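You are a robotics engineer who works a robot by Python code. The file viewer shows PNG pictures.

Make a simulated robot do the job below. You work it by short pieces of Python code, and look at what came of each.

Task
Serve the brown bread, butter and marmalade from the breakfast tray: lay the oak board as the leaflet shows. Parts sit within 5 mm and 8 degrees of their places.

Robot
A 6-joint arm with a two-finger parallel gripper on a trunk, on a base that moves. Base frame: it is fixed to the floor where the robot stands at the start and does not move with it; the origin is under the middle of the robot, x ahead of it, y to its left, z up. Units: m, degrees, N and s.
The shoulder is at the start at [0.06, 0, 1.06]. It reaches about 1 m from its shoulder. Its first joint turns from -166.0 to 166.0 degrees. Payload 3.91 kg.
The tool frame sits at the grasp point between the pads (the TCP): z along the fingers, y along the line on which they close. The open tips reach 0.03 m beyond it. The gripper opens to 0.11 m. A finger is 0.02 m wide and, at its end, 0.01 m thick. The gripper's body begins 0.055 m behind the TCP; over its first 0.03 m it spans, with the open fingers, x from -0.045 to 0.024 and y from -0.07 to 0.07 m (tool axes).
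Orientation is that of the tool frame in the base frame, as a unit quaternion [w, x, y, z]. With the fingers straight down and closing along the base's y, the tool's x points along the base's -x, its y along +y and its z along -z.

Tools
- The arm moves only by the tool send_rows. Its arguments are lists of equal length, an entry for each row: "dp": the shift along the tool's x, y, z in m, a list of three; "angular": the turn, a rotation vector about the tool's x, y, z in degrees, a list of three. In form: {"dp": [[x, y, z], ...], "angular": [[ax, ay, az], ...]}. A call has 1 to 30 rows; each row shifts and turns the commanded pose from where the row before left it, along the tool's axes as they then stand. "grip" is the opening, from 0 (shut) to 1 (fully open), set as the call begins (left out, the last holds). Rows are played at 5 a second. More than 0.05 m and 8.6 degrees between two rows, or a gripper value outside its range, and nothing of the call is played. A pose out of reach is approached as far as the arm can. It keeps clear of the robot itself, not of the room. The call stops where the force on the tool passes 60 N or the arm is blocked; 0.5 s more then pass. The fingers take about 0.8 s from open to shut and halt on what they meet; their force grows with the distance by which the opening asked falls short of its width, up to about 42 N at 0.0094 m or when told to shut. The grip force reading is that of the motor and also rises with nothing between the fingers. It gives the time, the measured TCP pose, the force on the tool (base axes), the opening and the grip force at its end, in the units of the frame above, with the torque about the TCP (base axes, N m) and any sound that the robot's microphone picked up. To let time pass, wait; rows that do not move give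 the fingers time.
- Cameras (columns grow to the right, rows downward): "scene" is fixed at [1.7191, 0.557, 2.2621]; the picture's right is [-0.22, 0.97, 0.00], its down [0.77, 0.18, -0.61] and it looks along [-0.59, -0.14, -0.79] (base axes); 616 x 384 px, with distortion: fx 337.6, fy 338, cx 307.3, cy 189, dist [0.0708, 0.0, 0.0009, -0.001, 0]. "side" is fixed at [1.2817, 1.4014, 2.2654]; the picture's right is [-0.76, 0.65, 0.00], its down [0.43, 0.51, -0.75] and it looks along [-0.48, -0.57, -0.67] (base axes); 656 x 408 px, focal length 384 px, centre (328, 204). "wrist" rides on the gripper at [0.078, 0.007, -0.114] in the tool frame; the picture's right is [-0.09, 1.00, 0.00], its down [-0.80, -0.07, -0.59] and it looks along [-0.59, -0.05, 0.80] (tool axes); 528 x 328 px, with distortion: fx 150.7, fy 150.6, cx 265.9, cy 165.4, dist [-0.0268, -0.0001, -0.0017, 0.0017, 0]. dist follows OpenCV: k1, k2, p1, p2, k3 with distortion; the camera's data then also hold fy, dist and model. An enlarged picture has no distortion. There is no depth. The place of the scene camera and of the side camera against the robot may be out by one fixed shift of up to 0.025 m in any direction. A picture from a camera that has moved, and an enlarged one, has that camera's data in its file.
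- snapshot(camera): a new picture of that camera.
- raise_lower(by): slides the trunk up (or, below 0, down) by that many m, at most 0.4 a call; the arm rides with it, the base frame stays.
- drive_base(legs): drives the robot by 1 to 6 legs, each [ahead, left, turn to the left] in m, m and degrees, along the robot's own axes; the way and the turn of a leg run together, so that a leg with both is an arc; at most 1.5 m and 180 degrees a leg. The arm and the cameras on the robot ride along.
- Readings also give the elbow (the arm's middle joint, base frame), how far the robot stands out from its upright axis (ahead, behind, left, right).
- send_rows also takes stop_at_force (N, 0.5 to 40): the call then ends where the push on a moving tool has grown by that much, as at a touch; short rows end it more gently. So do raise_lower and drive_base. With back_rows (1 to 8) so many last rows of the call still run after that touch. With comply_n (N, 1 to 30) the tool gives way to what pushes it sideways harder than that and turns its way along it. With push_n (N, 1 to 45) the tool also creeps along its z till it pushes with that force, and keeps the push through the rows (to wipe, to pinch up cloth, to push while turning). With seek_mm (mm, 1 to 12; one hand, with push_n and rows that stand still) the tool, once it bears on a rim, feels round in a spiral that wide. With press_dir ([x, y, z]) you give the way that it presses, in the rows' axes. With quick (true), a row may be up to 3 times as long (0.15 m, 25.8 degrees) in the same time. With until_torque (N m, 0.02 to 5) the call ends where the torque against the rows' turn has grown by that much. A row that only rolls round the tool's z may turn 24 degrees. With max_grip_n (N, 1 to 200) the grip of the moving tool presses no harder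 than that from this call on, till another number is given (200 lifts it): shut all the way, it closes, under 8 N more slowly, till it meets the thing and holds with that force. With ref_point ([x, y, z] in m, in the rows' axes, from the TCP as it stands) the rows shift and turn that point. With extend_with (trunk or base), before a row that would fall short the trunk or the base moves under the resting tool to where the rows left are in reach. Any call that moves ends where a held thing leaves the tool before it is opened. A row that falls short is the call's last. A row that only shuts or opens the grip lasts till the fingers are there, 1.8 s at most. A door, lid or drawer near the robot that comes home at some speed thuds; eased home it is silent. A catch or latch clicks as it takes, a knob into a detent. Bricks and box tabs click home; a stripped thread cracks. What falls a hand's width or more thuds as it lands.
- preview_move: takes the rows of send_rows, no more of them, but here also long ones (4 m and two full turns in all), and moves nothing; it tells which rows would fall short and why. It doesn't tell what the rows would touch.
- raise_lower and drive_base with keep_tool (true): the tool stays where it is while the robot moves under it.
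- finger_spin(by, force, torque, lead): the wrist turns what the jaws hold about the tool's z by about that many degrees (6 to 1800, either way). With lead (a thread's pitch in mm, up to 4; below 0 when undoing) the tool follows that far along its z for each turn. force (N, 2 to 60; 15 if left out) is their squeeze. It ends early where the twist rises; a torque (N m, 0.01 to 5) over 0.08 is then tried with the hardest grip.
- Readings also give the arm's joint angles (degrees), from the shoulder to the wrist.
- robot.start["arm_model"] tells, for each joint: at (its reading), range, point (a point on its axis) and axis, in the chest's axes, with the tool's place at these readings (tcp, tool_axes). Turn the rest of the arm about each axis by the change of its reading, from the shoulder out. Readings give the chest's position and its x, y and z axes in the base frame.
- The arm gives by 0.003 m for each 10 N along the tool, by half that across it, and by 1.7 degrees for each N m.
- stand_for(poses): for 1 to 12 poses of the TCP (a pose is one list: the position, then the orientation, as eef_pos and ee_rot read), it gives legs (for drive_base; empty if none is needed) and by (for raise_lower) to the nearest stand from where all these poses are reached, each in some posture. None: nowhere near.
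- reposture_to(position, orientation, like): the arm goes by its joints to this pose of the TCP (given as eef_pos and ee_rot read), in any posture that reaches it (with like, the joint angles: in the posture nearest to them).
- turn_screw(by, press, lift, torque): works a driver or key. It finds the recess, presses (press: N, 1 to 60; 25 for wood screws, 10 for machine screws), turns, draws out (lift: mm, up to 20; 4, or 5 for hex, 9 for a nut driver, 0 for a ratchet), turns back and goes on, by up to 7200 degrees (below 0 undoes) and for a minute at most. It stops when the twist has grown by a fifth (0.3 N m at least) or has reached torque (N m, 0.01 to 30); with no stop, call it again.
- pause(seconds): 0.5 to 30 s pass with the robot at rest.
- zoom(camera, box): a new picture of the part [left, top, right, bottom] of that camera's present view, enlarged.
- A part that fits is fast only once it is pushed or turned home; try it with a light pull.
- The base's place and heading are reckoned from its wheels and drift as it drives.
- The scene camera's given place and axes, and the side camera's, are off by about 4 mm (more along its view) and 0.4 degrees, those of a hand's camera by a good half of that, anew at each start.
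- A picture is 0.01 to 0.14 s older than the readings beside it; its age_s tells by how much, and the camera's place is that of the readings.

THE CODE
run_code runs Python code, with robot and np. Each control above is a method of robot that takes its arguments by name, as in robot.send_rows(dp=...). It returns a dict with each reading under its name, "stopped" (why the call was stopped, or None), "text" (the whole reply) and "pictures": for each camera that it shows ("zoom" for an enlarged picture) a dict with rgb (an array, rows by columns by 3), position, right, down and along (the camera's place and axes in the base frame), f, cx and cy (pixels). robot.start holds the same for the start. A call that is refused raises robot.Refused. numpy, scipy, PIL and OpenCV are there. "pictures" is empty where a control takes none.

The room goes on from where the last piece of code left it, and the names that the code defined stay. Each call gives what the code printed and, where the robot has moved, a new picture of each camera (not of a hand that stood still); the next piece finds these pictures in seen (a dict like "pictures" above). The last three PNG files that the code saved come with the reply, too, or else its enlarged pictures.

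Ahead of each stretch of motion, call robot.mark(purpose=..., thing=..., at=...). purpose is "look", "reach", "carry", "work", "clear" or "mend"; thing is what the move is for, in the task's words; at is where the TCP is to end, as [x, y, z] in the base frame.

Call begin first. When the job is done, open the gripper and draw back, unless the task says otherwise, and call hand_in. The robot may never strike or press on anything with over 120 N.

Request:
begin()

```text
The code runs in /workdir/runs/start0.
t: 0.0
eef_pos: [0.4376, -0.0073, 1.2019]
ee_rot: [0.0, 0.001, 1.0, 0.0]
ft_force: [1.0, -0.6, -0.2]
ft_torque: [0.02, 0.02, 0.0]
finger_gap: 0.1102
grip_force: 0.1
joint angles: [-8.8, 9.2, 0.0, 86.7, 0.0, 84.1, 8.8]
elbow: [0.0798, -0.0011, 1.492]
trunk travel left (down, up): [-0.475, 0.065]
robot x, y, heading: [0.0013, -0.0008, -0.0]
stands out: [0.483, 0.28, 0.28, 0.28]
chest position: [-0.0001, -0.0, 1.0606]
chest axes: [[1.0, 0.0, -0.0004], [0.0, 1.0, 0.0], [0.0004, 0.0, 1.0]]
at 0 s; pictures: scene, wrist, side
```

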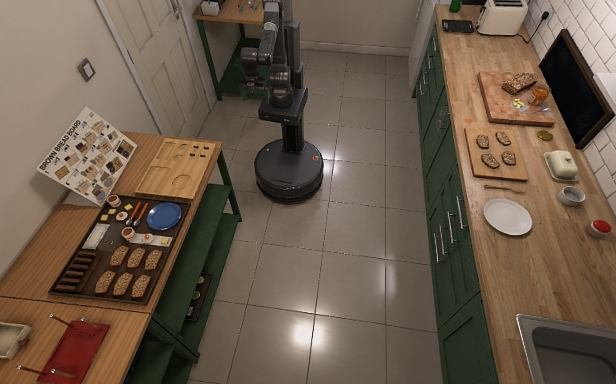

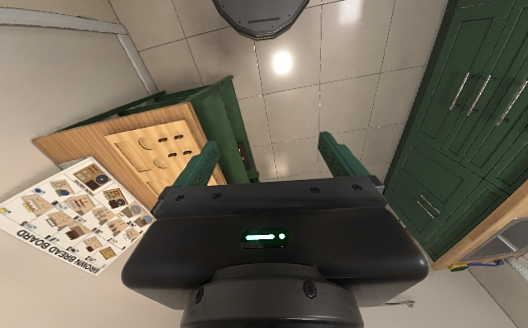

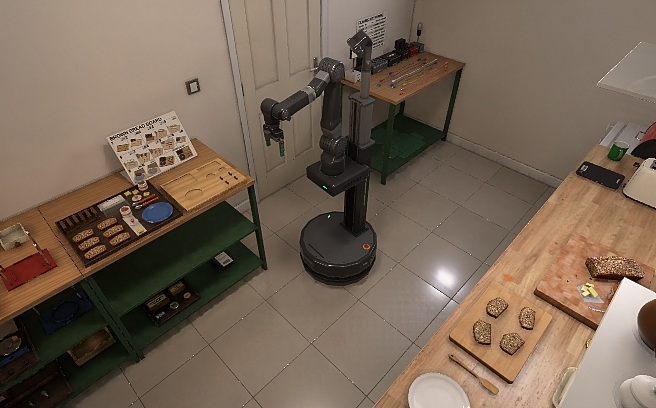

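```python
print(robot.start.keys())
print(robot.start['arm_model'])
for k,v in robot.start['pictures'].items():
    print(k,{a:b for a,b in v.items() if a!='rgb'})
from PIL import Image
r=robot.zoom(camera='side',box=[100,105,205,190]); Image.fromarray(r['pictures']['zoom']['rgb']).save('a.png'); print(r['pictures']['zoom']['rgb'].shape, r['text'])
r=robot.zoom(camera='scene',box=[30,100,145,210]); Image.fromarray(r['pictures']['zoom']['rgb']).save('b.png')
r=robot.zoom(camera='wrist',box=[0,150,160,280]); Image.fromarray(r['pictures']['zoom']['rgb']).save('c.png')
```

```text
dict_keys(['stopped', 'text', 't', 'eef_pos', 'ee_rot', 'ft_force', 'ft_torque', 'finger_gap', 'grip_force', 'joint angles', 'elbow', 'trunk travel left (down, up)', 'robot x, y, heading', 'stands out', 'chest position', 'chest axes', 'pictures', 'arm_model'])
{'at': [-8.75, 9.17, 0.0, 86.69, -0.01, 84.12, 8.81], 'range': [[-164.0, 164.0], [-84.0, 118.0], [0.0, 0.0], [2.0, 152.0], [-164.0, 164.0], [-115.0, 115.0], [-172.0, 172.0]], 'point': [[0.0597, 0.0, -0.1799], [0.0596, 0.0, 0.0001], [0.0799, 0.0031, 0.1275], [0.0784, 0.0029, 0.4326], [0.1866, 0.0195, 0.3711], [0.4372, -0.0078, 0.3462], [0.4373, -0.0078, 0.2762]], 'axis': [[0.0004, 0.0, -1.0], [-0.1521, 0.9884, 0.0], [0.0, 0.0, 0.0], [-0.1521, 0.9884, 0.0], [0.9832, 0.1513, -0.1018], [-0.1521, 0.9884, -0.0002], [0.0007, -0.0001, -1.0]], 'slides': [False, False, False, False, False, False, False], 'tcp': [0.4374, -0.0078, 0.1412], 'tool_axes': [[-1.0, 0.001, -0.0007], [0.001, 1.0, -0.0001], [0.0007, -0.0001, -1.0]]}
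scene {'position': array([1.7191, 0.557 , 2.2621]), 'right': array([-0.2244,  0.9745,  0.    ]), 'down': array([ 0.7736,  0.1782, -0.6081]), 'along': array([-0.5926, -0.1365, -0.7939]), 'f': 337.6, 'cx': 307.3, 'cy': 189.0, 'fy': 338.0, 'dist': array([ 0.0708,  0.    ,  0.0009, -0.001 ,  0.    ]), 'model': 'radial', 'age_s': 0.1}
wrist {'position': array([ 3.6050e-01, -3.0000e-04,  1.3135e+00]), 'right': array([9.020e-02, 9.959e-01, 6.000e-04]), 'down': array([ 0.8005, -0.0728,  0.5949]), 'along': array([ 0.5926, -0.0532, -0.8038]), 'f': 150.7, 'cx': 265.9, 'cy': 165.4, 'fy': 150.6, 'dist': array([-0.0268, -0.0001, -0.0017,  0.0017,  0.    ]), 'model': 'radial', 'age_s': 0.084}
side {'position': array([1.2817, 1.4014, 2.2654]), 'right': array([-0.7609,  0.6488,  0.    ]), 'down': array([ 0.4324,  0.5072, -0.7455]), 'along': array([-0.4837, -0.5673, -0.6665]), 'f': 384.5, 'cx': 328.0, 'cy': 204.0, 'age_s': 0.089}
(408, 656, 3) 4.80 times; it has an f, cx and cy of its own
at 0 s; pictures: a.png, b.png, c.png
```

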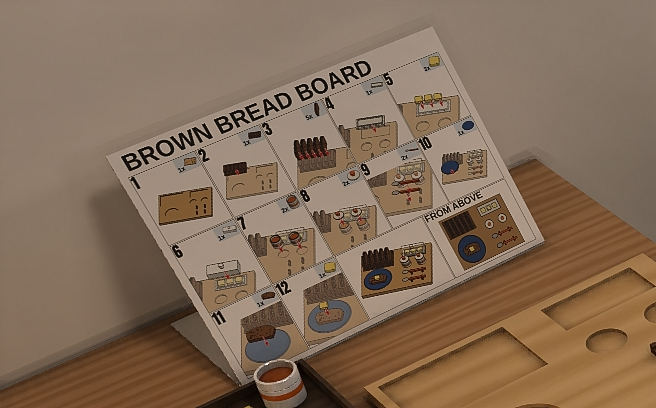

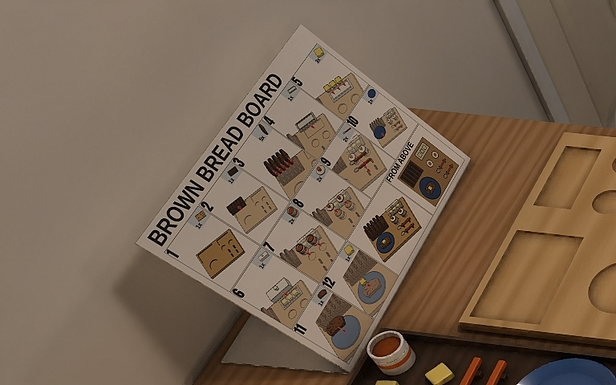

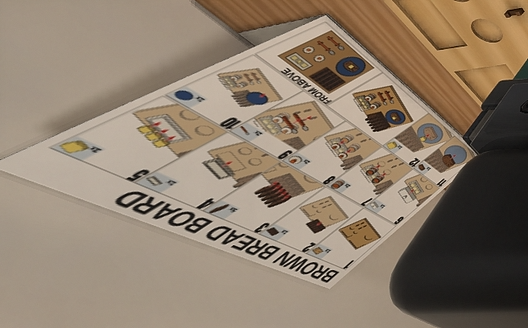

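```python
import cv2
def zoom(cam,box,name=None,up=2):
    r=robot.zoom(camera=cam,box=box)
    p=r['pictures']['zoom']
    if name:
        im=cv2.resize(p['rgb'],None,fx=up,fy=up,interpolation=cv2.INTER_CUBIC)
        Image.fromarray(im).save(name)
    return p
p=zoom('side',[115,120,160,180],'a.png')
p=zoom('side',[140,112,200,170],'b.png')
p=zoom('scene',[45,130,110,205],'c.png')
```

```text
at 0 s; pictures: a.png, b.png, c.png
```

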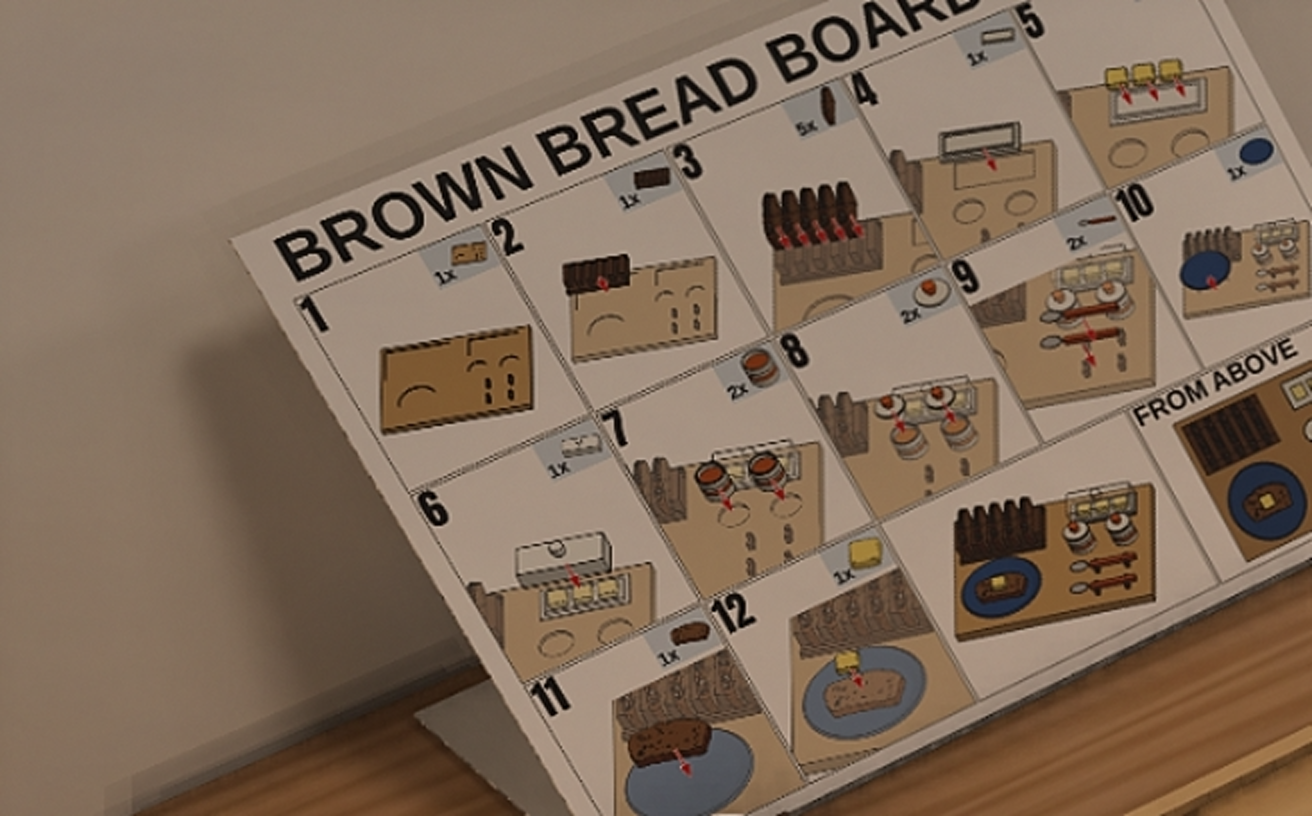

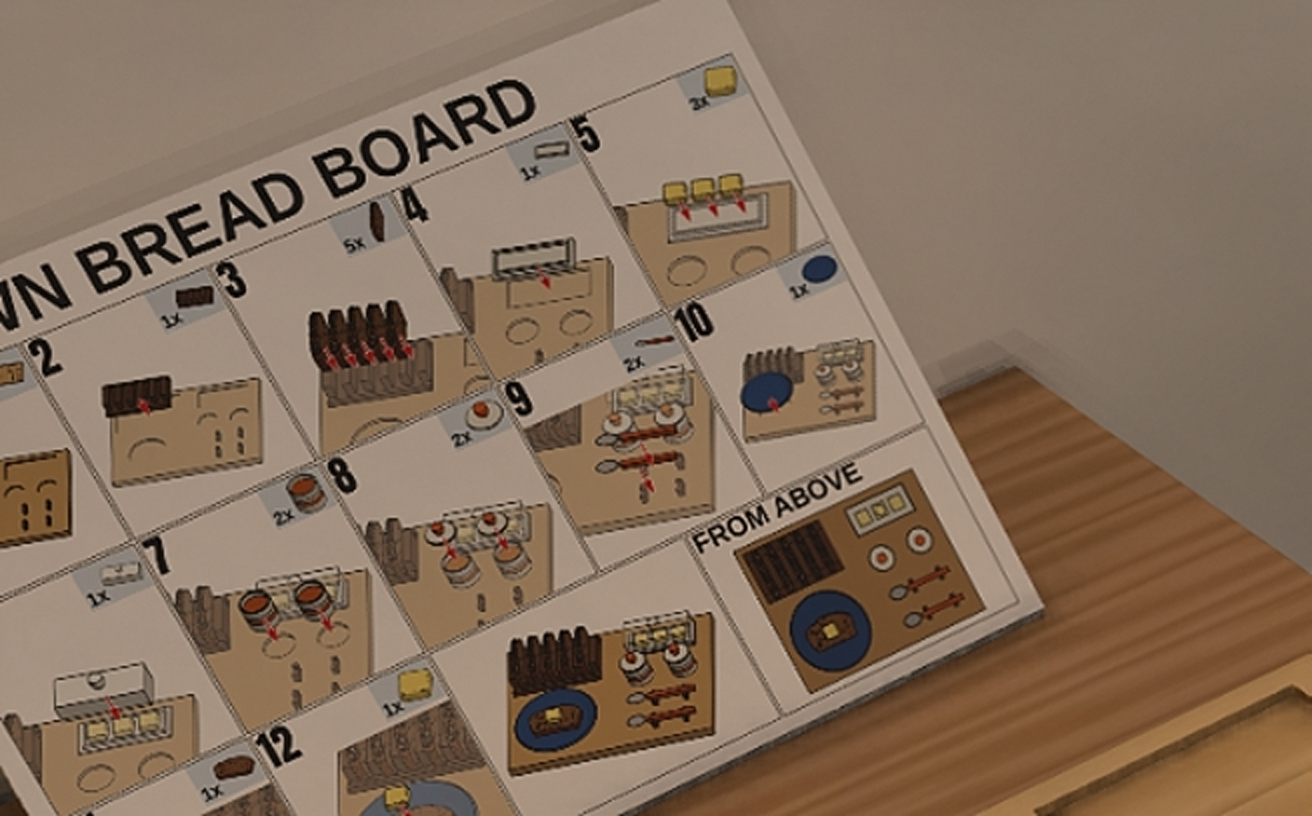

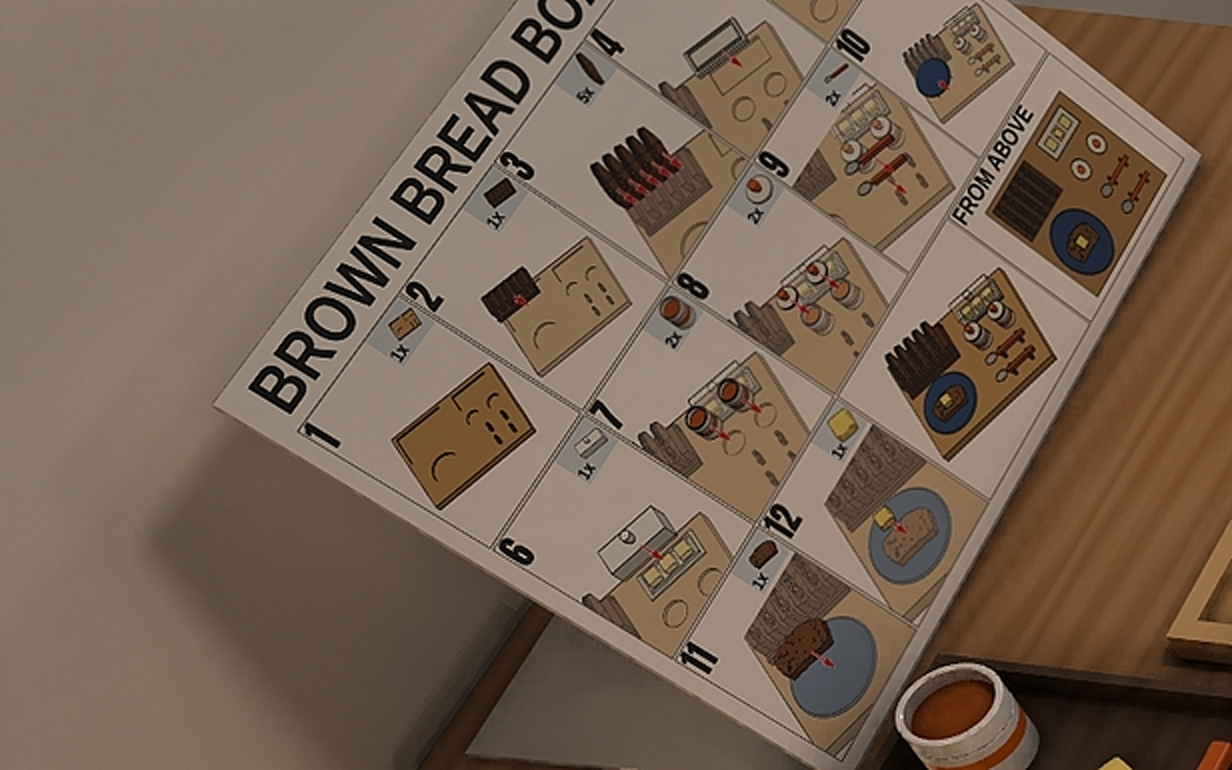

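```python
p=zoom('side',[50,160,190,275],'a.png')
p=zoom('scene',[40,185,200,315],'b.png')
p=zoom('scene',[125,130,230,210],'c.png')
```

```text
at 0 s; pictures: a.png, b.png, c.png
```

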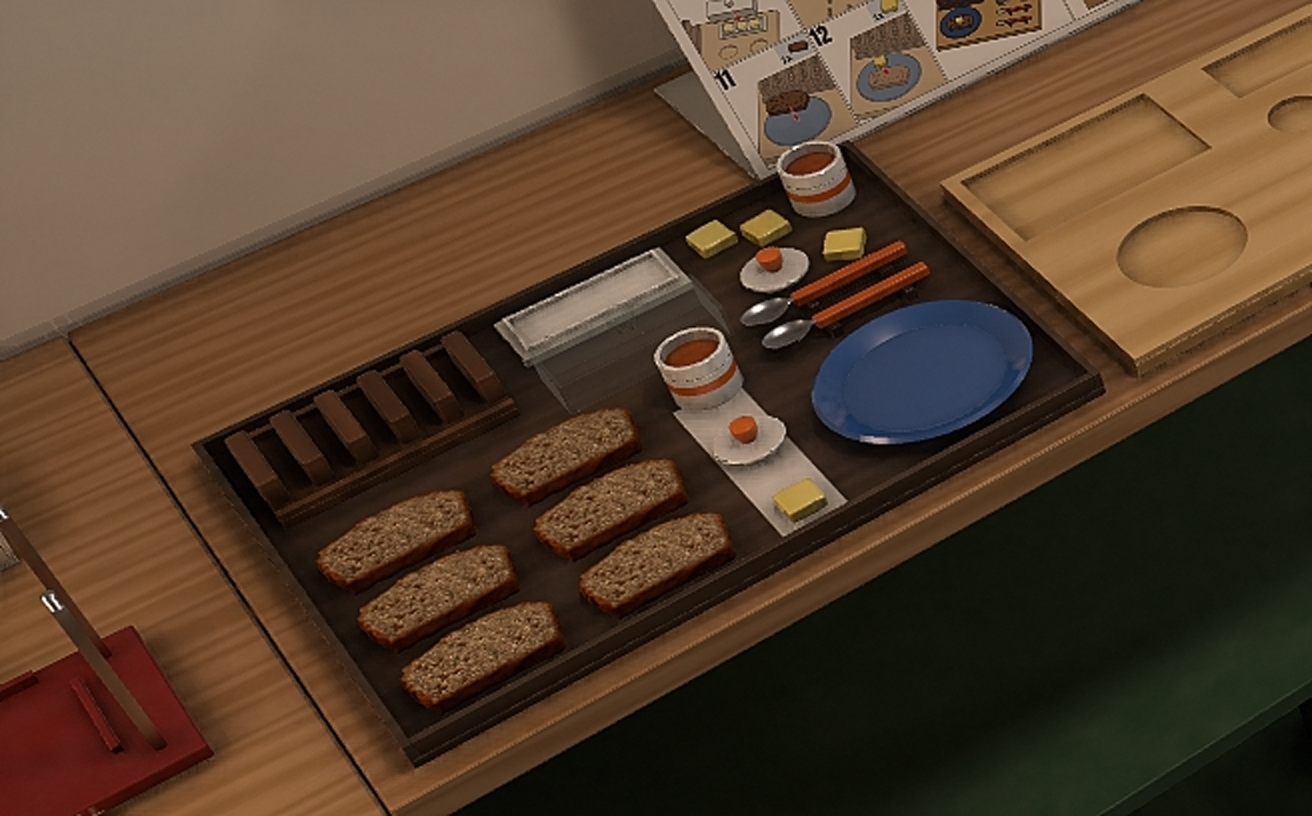

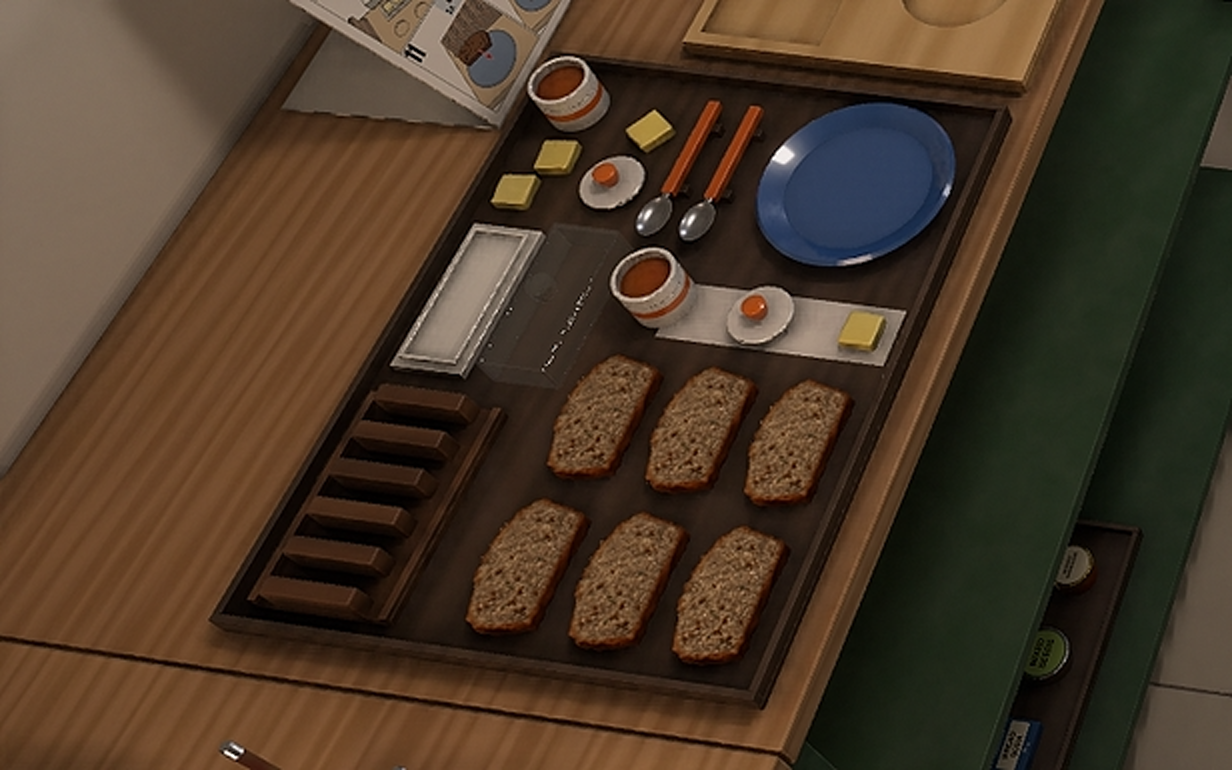

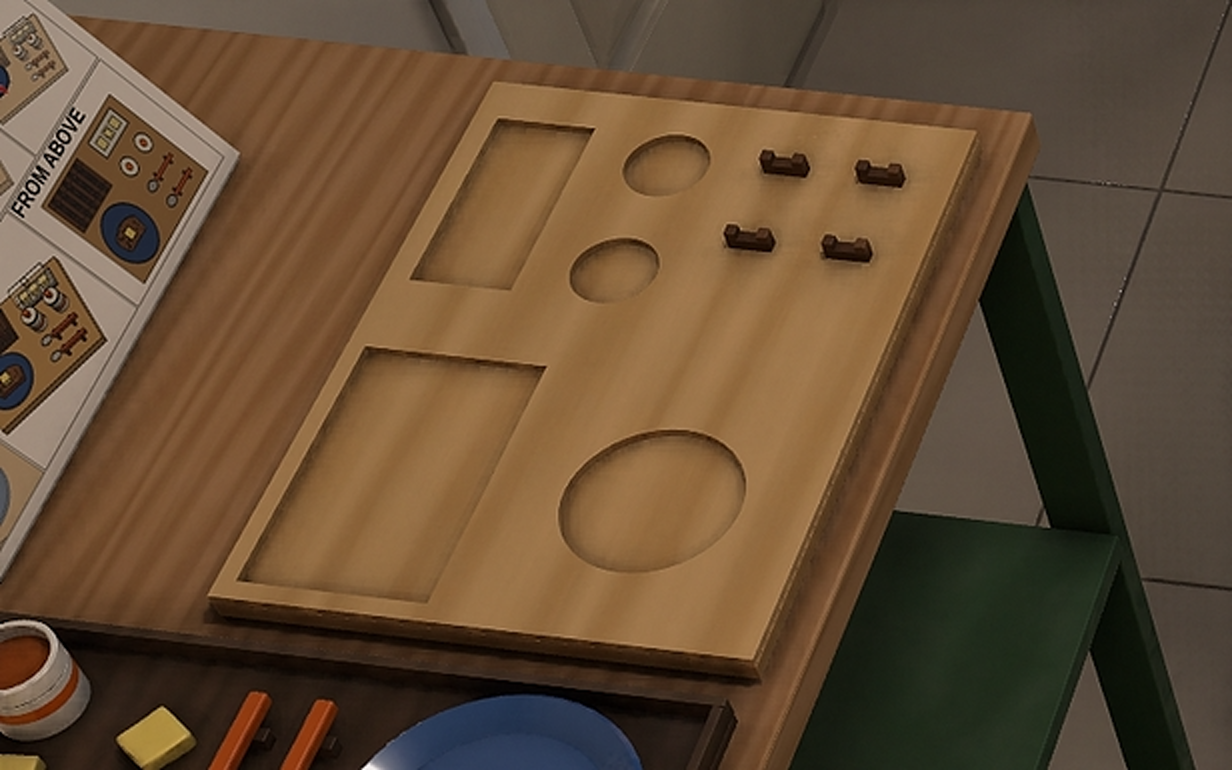

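```python
from scipy.spatial.transform import Rotation as Rot
from scipy.optimize import least_squares
def camR(p):
    R=np.array([p['right'],p['down'],p['along']],float)
    u,s,vt=np.linalg.svd(R); return u@vt
def proj(p,X):
    X=np.asarray(X,float); c=(X-np.asarray(p['position']))@camR(p).T
    x=c[...,0]/c[...,2]; y=c[...,1]/c[...,2]
    if p.get('dist') is not None:
        k1,k2,p1,p2,k3=p['dist']; r2=x*x+y*y
        rad=1+k1*r2+k2*r2**2+k3*r2**3
        x,y=x*rad+2*p1*x*y+p2*(r2+2*x*x), y*rad+p1*(r2+2*y*y)+2*p2*x*y
    return np.stack([p['f']*x+p['cx'],p.get('fy',p['f'])*y+p['cy']],-1)
def ray(p,uv):
    uv=np.asarray(uv,float)
    x=(uv[...,0]-p['cx'])/p['f']; y=(uv[...,1]-p['cy'])/p.get('fy',p['f'])
    if p.get('dist') is not None:
        k1,k2,p1,p2,k3=p['dist']; x0,y0=x.copy(),y.copy()
        for _ in range(30):
            r2=x*x+y*y; rad=1+k1*r2+k2*r2**2+k3*r2**3
            x,y=(x0-2*p1*x*y-p2*(r2+2*x*x))/rad,(y0-p1*(r2+2*y*y)-2*p2*x*y)/rad
    d=np.stack([x,y,np.ones_like(x)],-1)@camR(p)
    return d/np.linalg.norm(d,axis=-1,keepdims=True)
def onz(p,uv,z):
    d=ray(p,uv); o=np.asarray(p['position'],float)
    return o+d*((z-o[2])/d[...,2])[...,None]
def tri(obs):
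    A=np.zeros((3,3));b=np.zeros(3)
    for p,uv in obs:
        d=ray(p,uv); M=np.eye(3)-np.outer(d,d); A+=M; b+=M@np.asarray(p['position'])
    X=np.linalg.solve(A,b)
    res=[np.linalg.norm(np.cross(X-p['position'],ray(p,uv))) for p,uv in obs]
    return X,res
Z={}
Z['sc_board']=zoom('scene',[125,130,230,210],'a.png')
Z['si_board']=zoom('side',[150,150,260,220],'b.png')
for k in Z: print({a:b for a,b in Z[k].items() if a!='rgb'})
```

```text
{'position': array([1.7191, 0.557 , 2.2621]), 'right': array([-0.2244,  0.9745,  0.    ]), 'down': array([ 0.7736,  0.1782, -0.6081]), 'along': array([-0.5926, -0.1365, -0.7939]), 'f': 1635.5, 'cx': 926.2, 'cy': 283.9, 'age_s': 0.1}
{'position': array([1.2817, 1.4014, 2.2654]), 'right': array([-0.7609,  0.6488,  0.    ]), 'down': array([ 0.4324,  0.5072, -0.7455]), 'along': array([-0.4837, -0.5673, -0.6665]), 'f': 2240.8, 'cx': 1044.9, 'cy': 314.7, 'age_s': 0.089}
at 0 s; pictures: a.png, b.png
```

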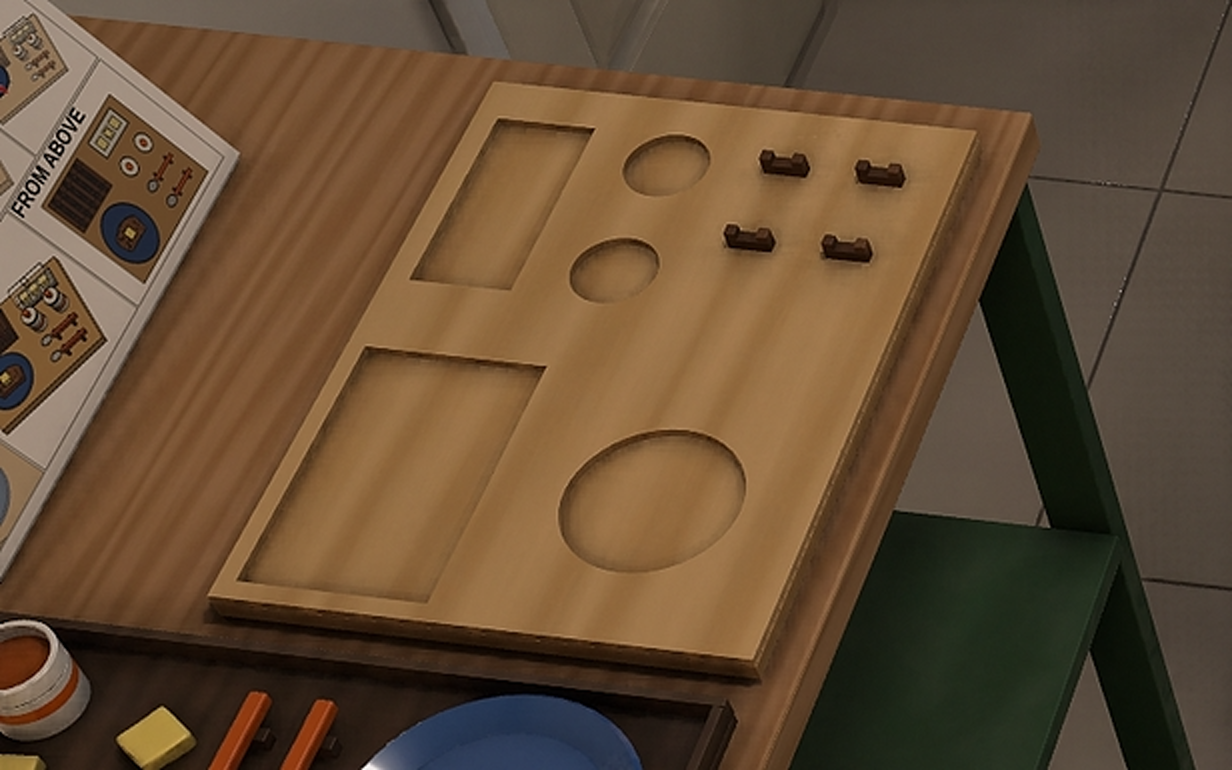

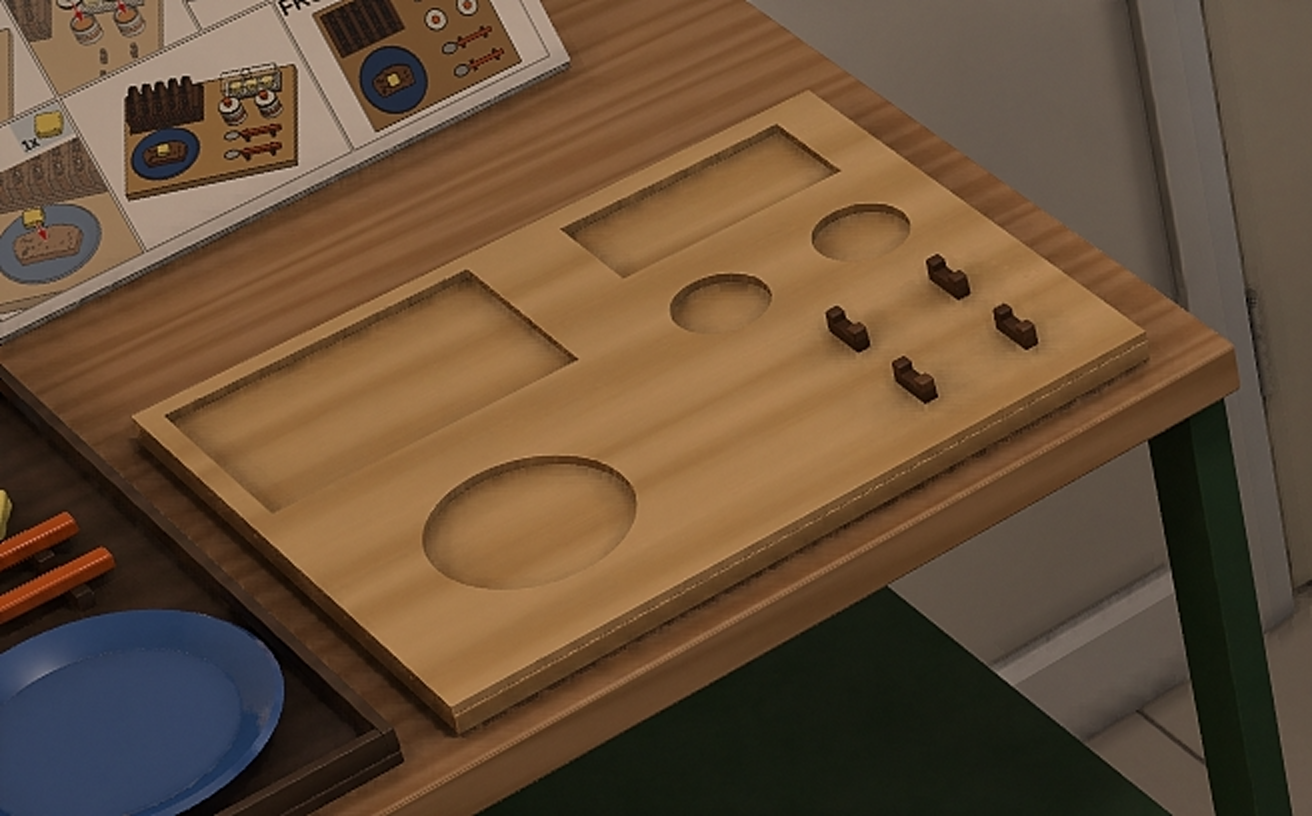

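```python
pairs={'bBL':((208,597),(132,418)),'bFL':((757,661),(453,708)),'bFR':((976,130),(1146,331)),'bBR':((493,83),(809,91)),
'rBL':((237,581),(164,416)),'rFL':((428,602),(275,513)),'rFR':((547,366),(579,359)),'rBR':((366,346),(468,269)),
'dBL':((410,279),(561,229)),'dFL':((511,290),(625,277)),'dFR':((595,128),(841,171)),'dBR':((498,118),(777,124)),'table':((1031,113),(1234,349))}
for k,(a,b) in pairs.items():
    X,res=tri([(Z['sc_board'],np.array(a)/2),(Z['si_board'],np.array(b)/2)])
    print(k,X.round(4),np.round(res,4))
Z['w0_board']=zoom('wrist',[90,105,220,205],'a.png')
Z['sc_tray']=zoom('scene',[40,185,200,315],'b.png')
Z['si_tray']=zoom('side',[50,160,190,275],'c.png')
```

```text
bBL [ 0.9028 -0.5227  0.8785] [0.0021 0.0021]
bFL [ 0.8763 -0.2222  0.8795] [0.0014 0.0014]
bFR [ 0.4877 -0.2591  0.8793] [0.0024 0.0024]
bBR [ 0.5147 -0.5575  0.8785] [0.0022 0.0022]
rBL [ 0.8906 -0.5122  0.8799] [0.0021 0.0021]
rFL [ 0.8798 -0.4076  0.8788] [0.002 0.002]
rFR [ 0.7153 -0.4212  0.8803] [0.0021 0.0021]
rBR [ 0.7242 -0.5272  0.8797] [0.0023 0.0023]
dBL [ 0.6728 -0.5273  0.8802] [0.0024 0.0024]
dFL [ 0.6671 -0.4676  0.8803] [0.0019 0.0019]
dFR [ 0.538  -0.4789  0.8805] [0.0025 0.0025]
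dBR [ 0.5432 -0.5389  0.8804] [0.0025 0.0025]
table [ 0.4482 -0.2446  0.8573] [0.0032 0.0032]
at 0 s; pictures: a.png, b.png, c.png
```

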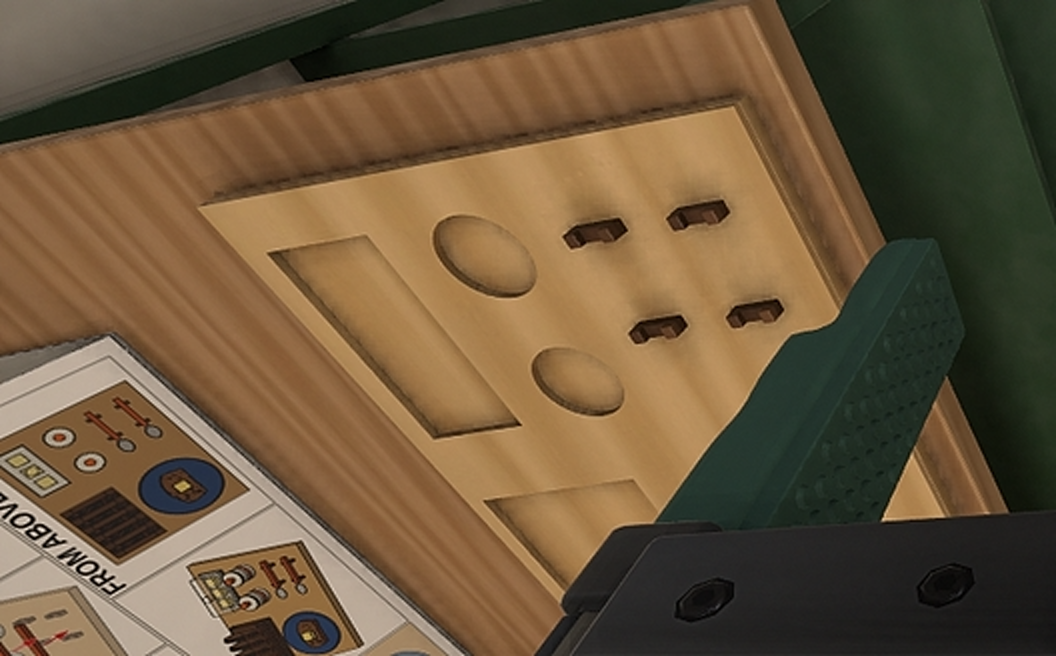

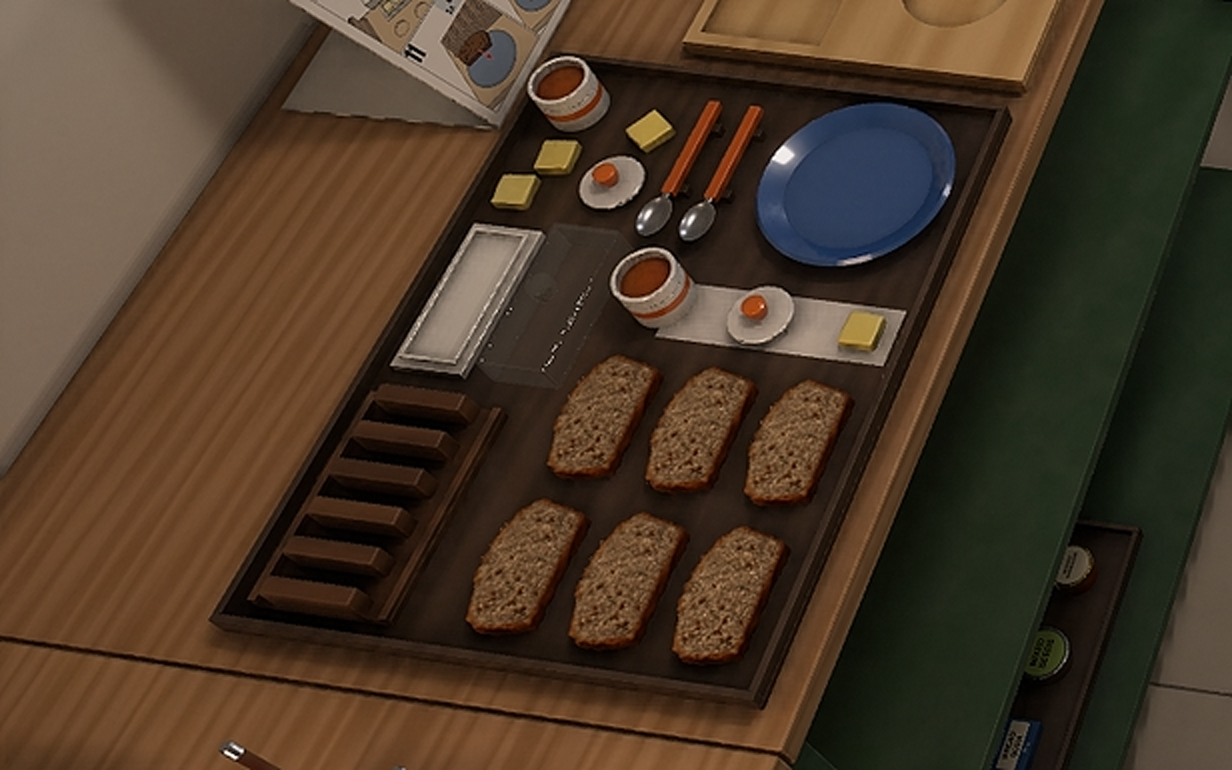

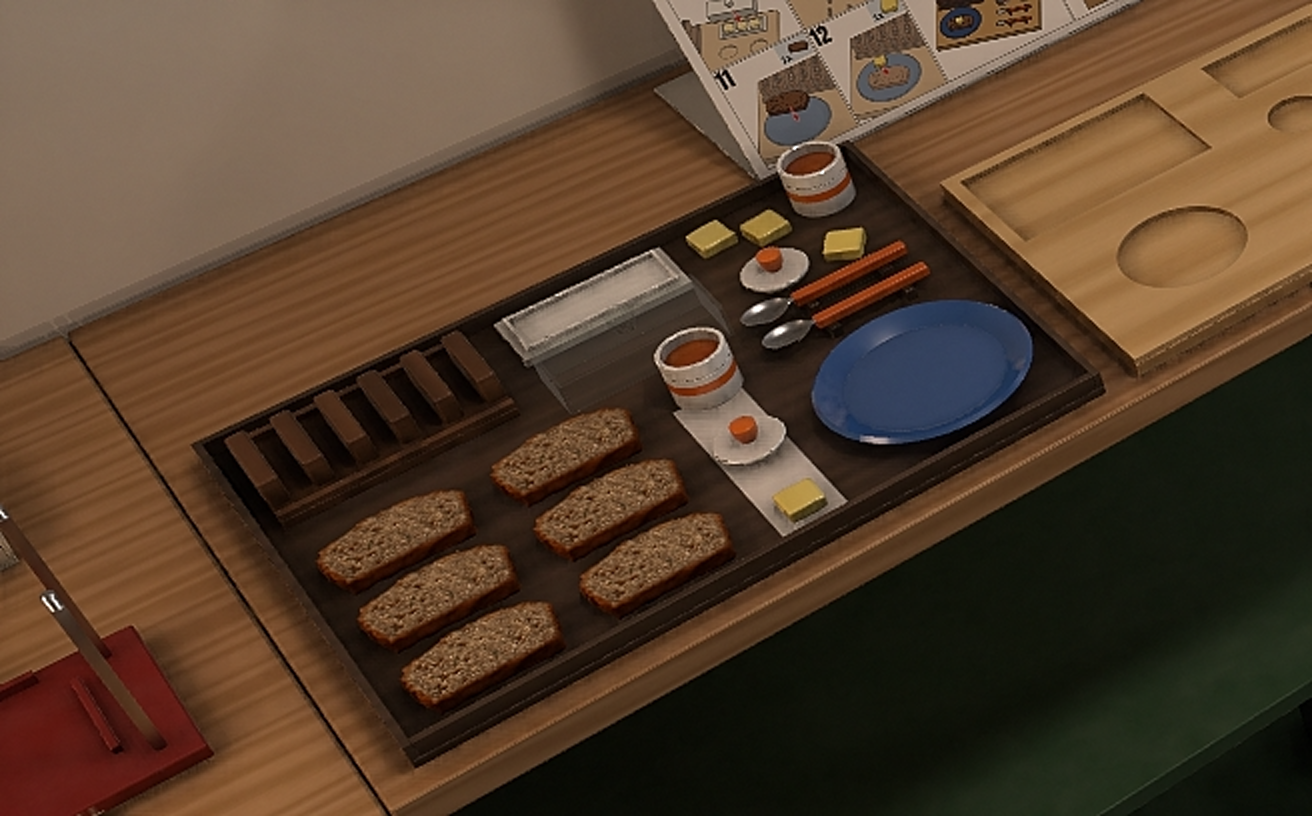

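```python
Z['sc_rack']=zoom('scene',[45,240,125,300],'a.png')
Z['si_rack']=zoom('side',[50,190,135,250],'b.png')
Z['si_mid']=zoom('side',[95,175,185,235],'c.png')
Z['sc_mid']=zoom('scene',[80,190,185,255])
Z['sc_bread']=zoom('scene',[85,240,180,305])
Z['si_bread']=zoom('side',[55,210,160,270])
for k in Z: print(k,Z[k]['f'])
```

```text
sc_board 1635.5
si_board 2240.8
w0_board 470.9
sc_tray 1018.6
si_tray 1364.0
sc_rack 2202.0
si_rack 2614.3
si_mid 2614.3
sc_mid 2024.6
sc_bread 2019.6
si_bread 2401.9
at 0 s; pictures: a.png, b.png, c.png
```

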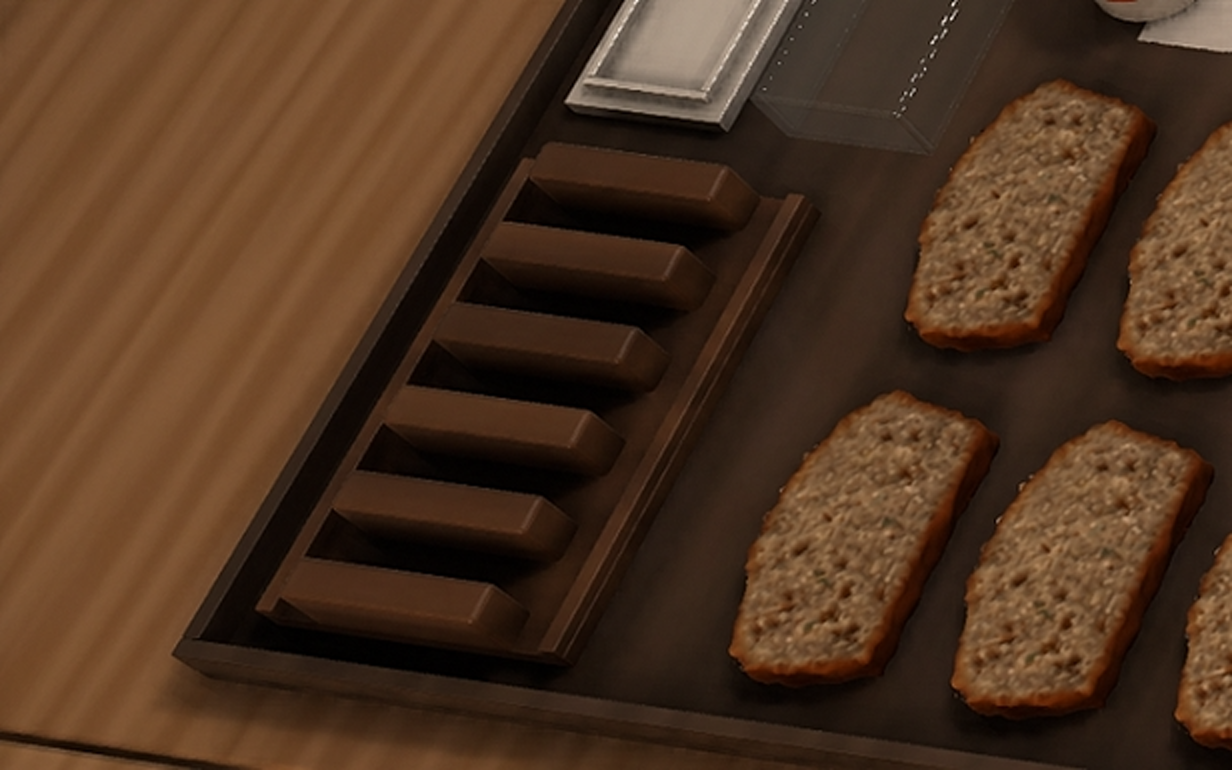

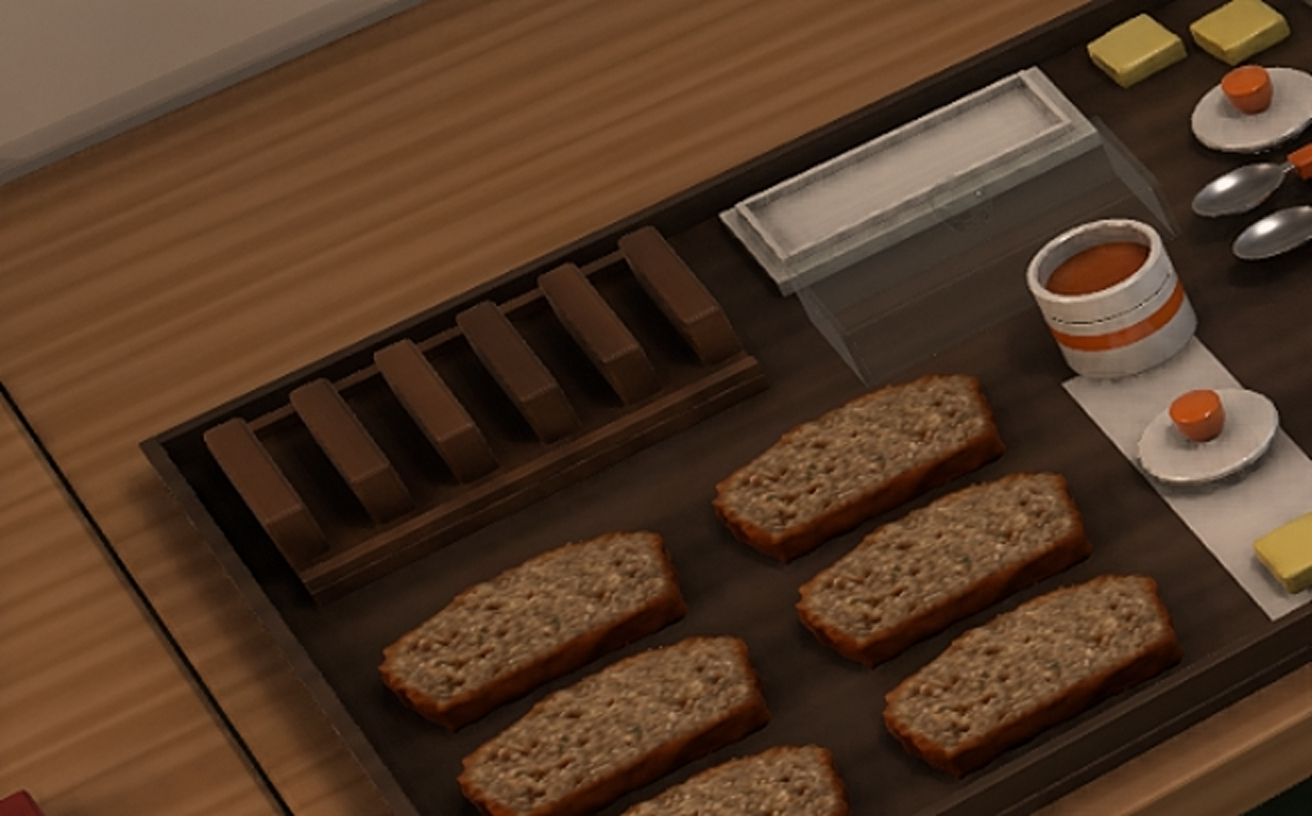

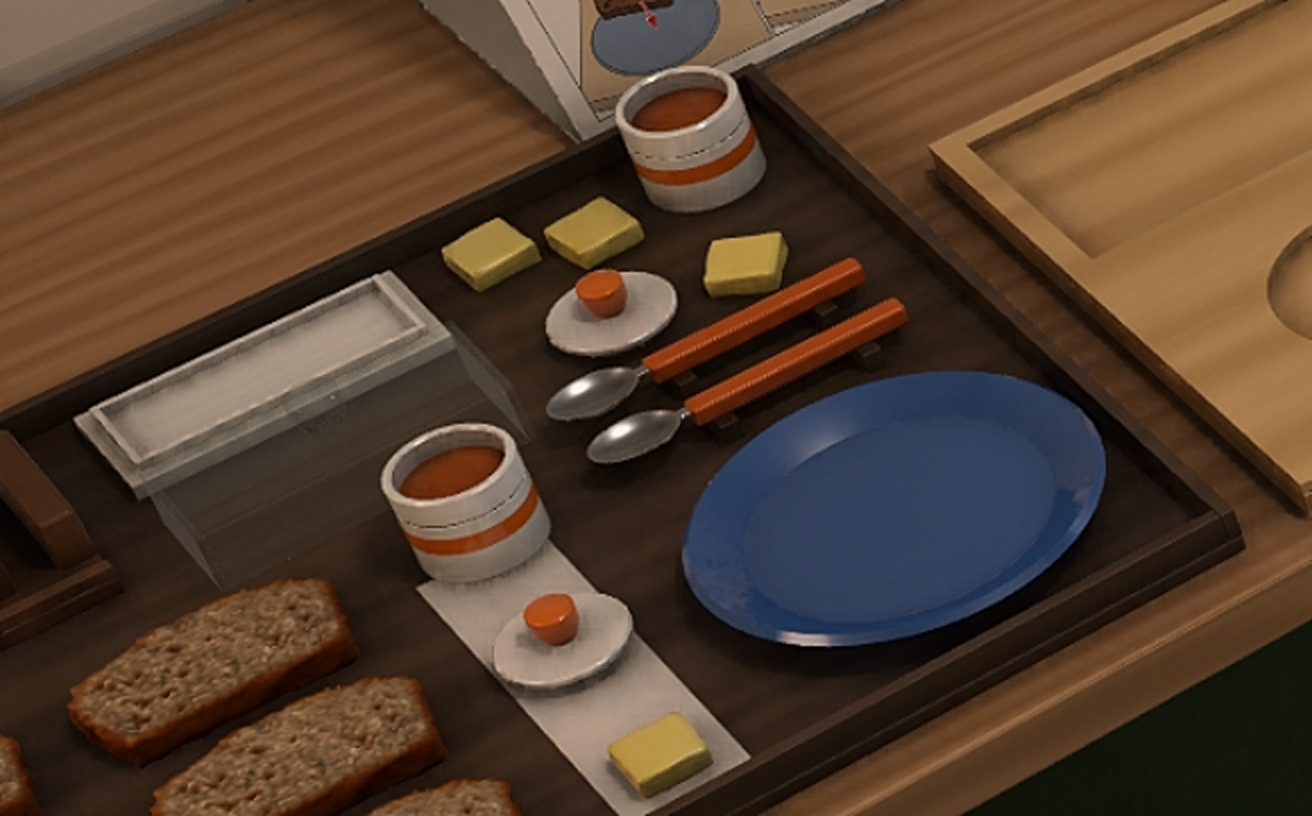

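```python
TH=np.radians(5.2)
A_=np.array([-np.cos(TH),-np.sin(TH),0]); B_=np.array([np.sin(TH),-np.cos(TH),0]); Z_=np.array([0,0,1.])
O_=np.array([0.6953,-0.3904,0]); RT=np.stack([A_,B_,Z_],1)
def W(t): return O_+np.asarray(t,float)@RT.T
def T(w): return (np.asarray(w,float)-O_)@RT
def ortho(p,z,a0,a1,b0,b1,s=2000,grid=0.02,lab=True):
    aa=np.arange(int((a1-a0)*s))/s+a0+0.5/s; bb=b1-np.arange(int((b1-b0)*s))/s-0.5/s
    AA,BB=np.meshgrid(aa,bb); X=W(np.stack([AA,BB,np.full_like(AA,z)],-1))
    uv=proj(p,X).astype(np.float32)-0.5
    im=cv2.remap(p['rgb'],uv[...,0],uv[...,1],cv2.INTER_CUBIC)
    im=np.ascontiguousarray((255*(im/255.)**0.75).astype(np.uint8))
    if grid:
        ov=im.copy()
        for a in np.arange(np.ceil(a0/grid)*grid,a1,grid):
            x=int(round((a-a0)*s)); cv2.line(ov,(x,0),(x,im.shape[0]),(0,255,255),1)
            if lab: cv2.putText(im,'%d'%round(a*1000),(x+1,12),0,0.38,(255,255,255),1);cv2.putText(ov,'%d'%round(a*1000),(x+1,12),0,0.38,(255,255,255),1)
        for b in np.arange(np.ceil(b0/grid)*grid,b1,grid):
            y=int(round((b1-b)*s)); cv2.line(ov,(0,y),(im.shape[1],y),(0,255,255),1)
            if lab: cv2.putText(im,'%d'%round(b*1000),(1,y-2),0,0.38,(255,255,255),1);cv2.putText(ov,'%d'%round(b*1000),(1,y-2),0,0.38,(255,255,255),1)
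        im=cv2.addWeighted(im,0.78,ov,0.22,0)
    return im
def save(im,n): Image.fromarray(im).save(n)
save(ortho(Z['sc_tray'],0.87,-0.76,-0.18,-0.2,0.24,s=2400),'a.png')
save(ortho(Z['si_tray'],0.87,-0.76,-0.18,-0.2,0.24,s=2400),'b.png')
save(ortho(Z['sc_board'],0.8795,-0.22,0.22,-0.18,0.18,s=2800),'c.png')
```

```text
at 0 s; pictures: a.png, b.png, c.png
```

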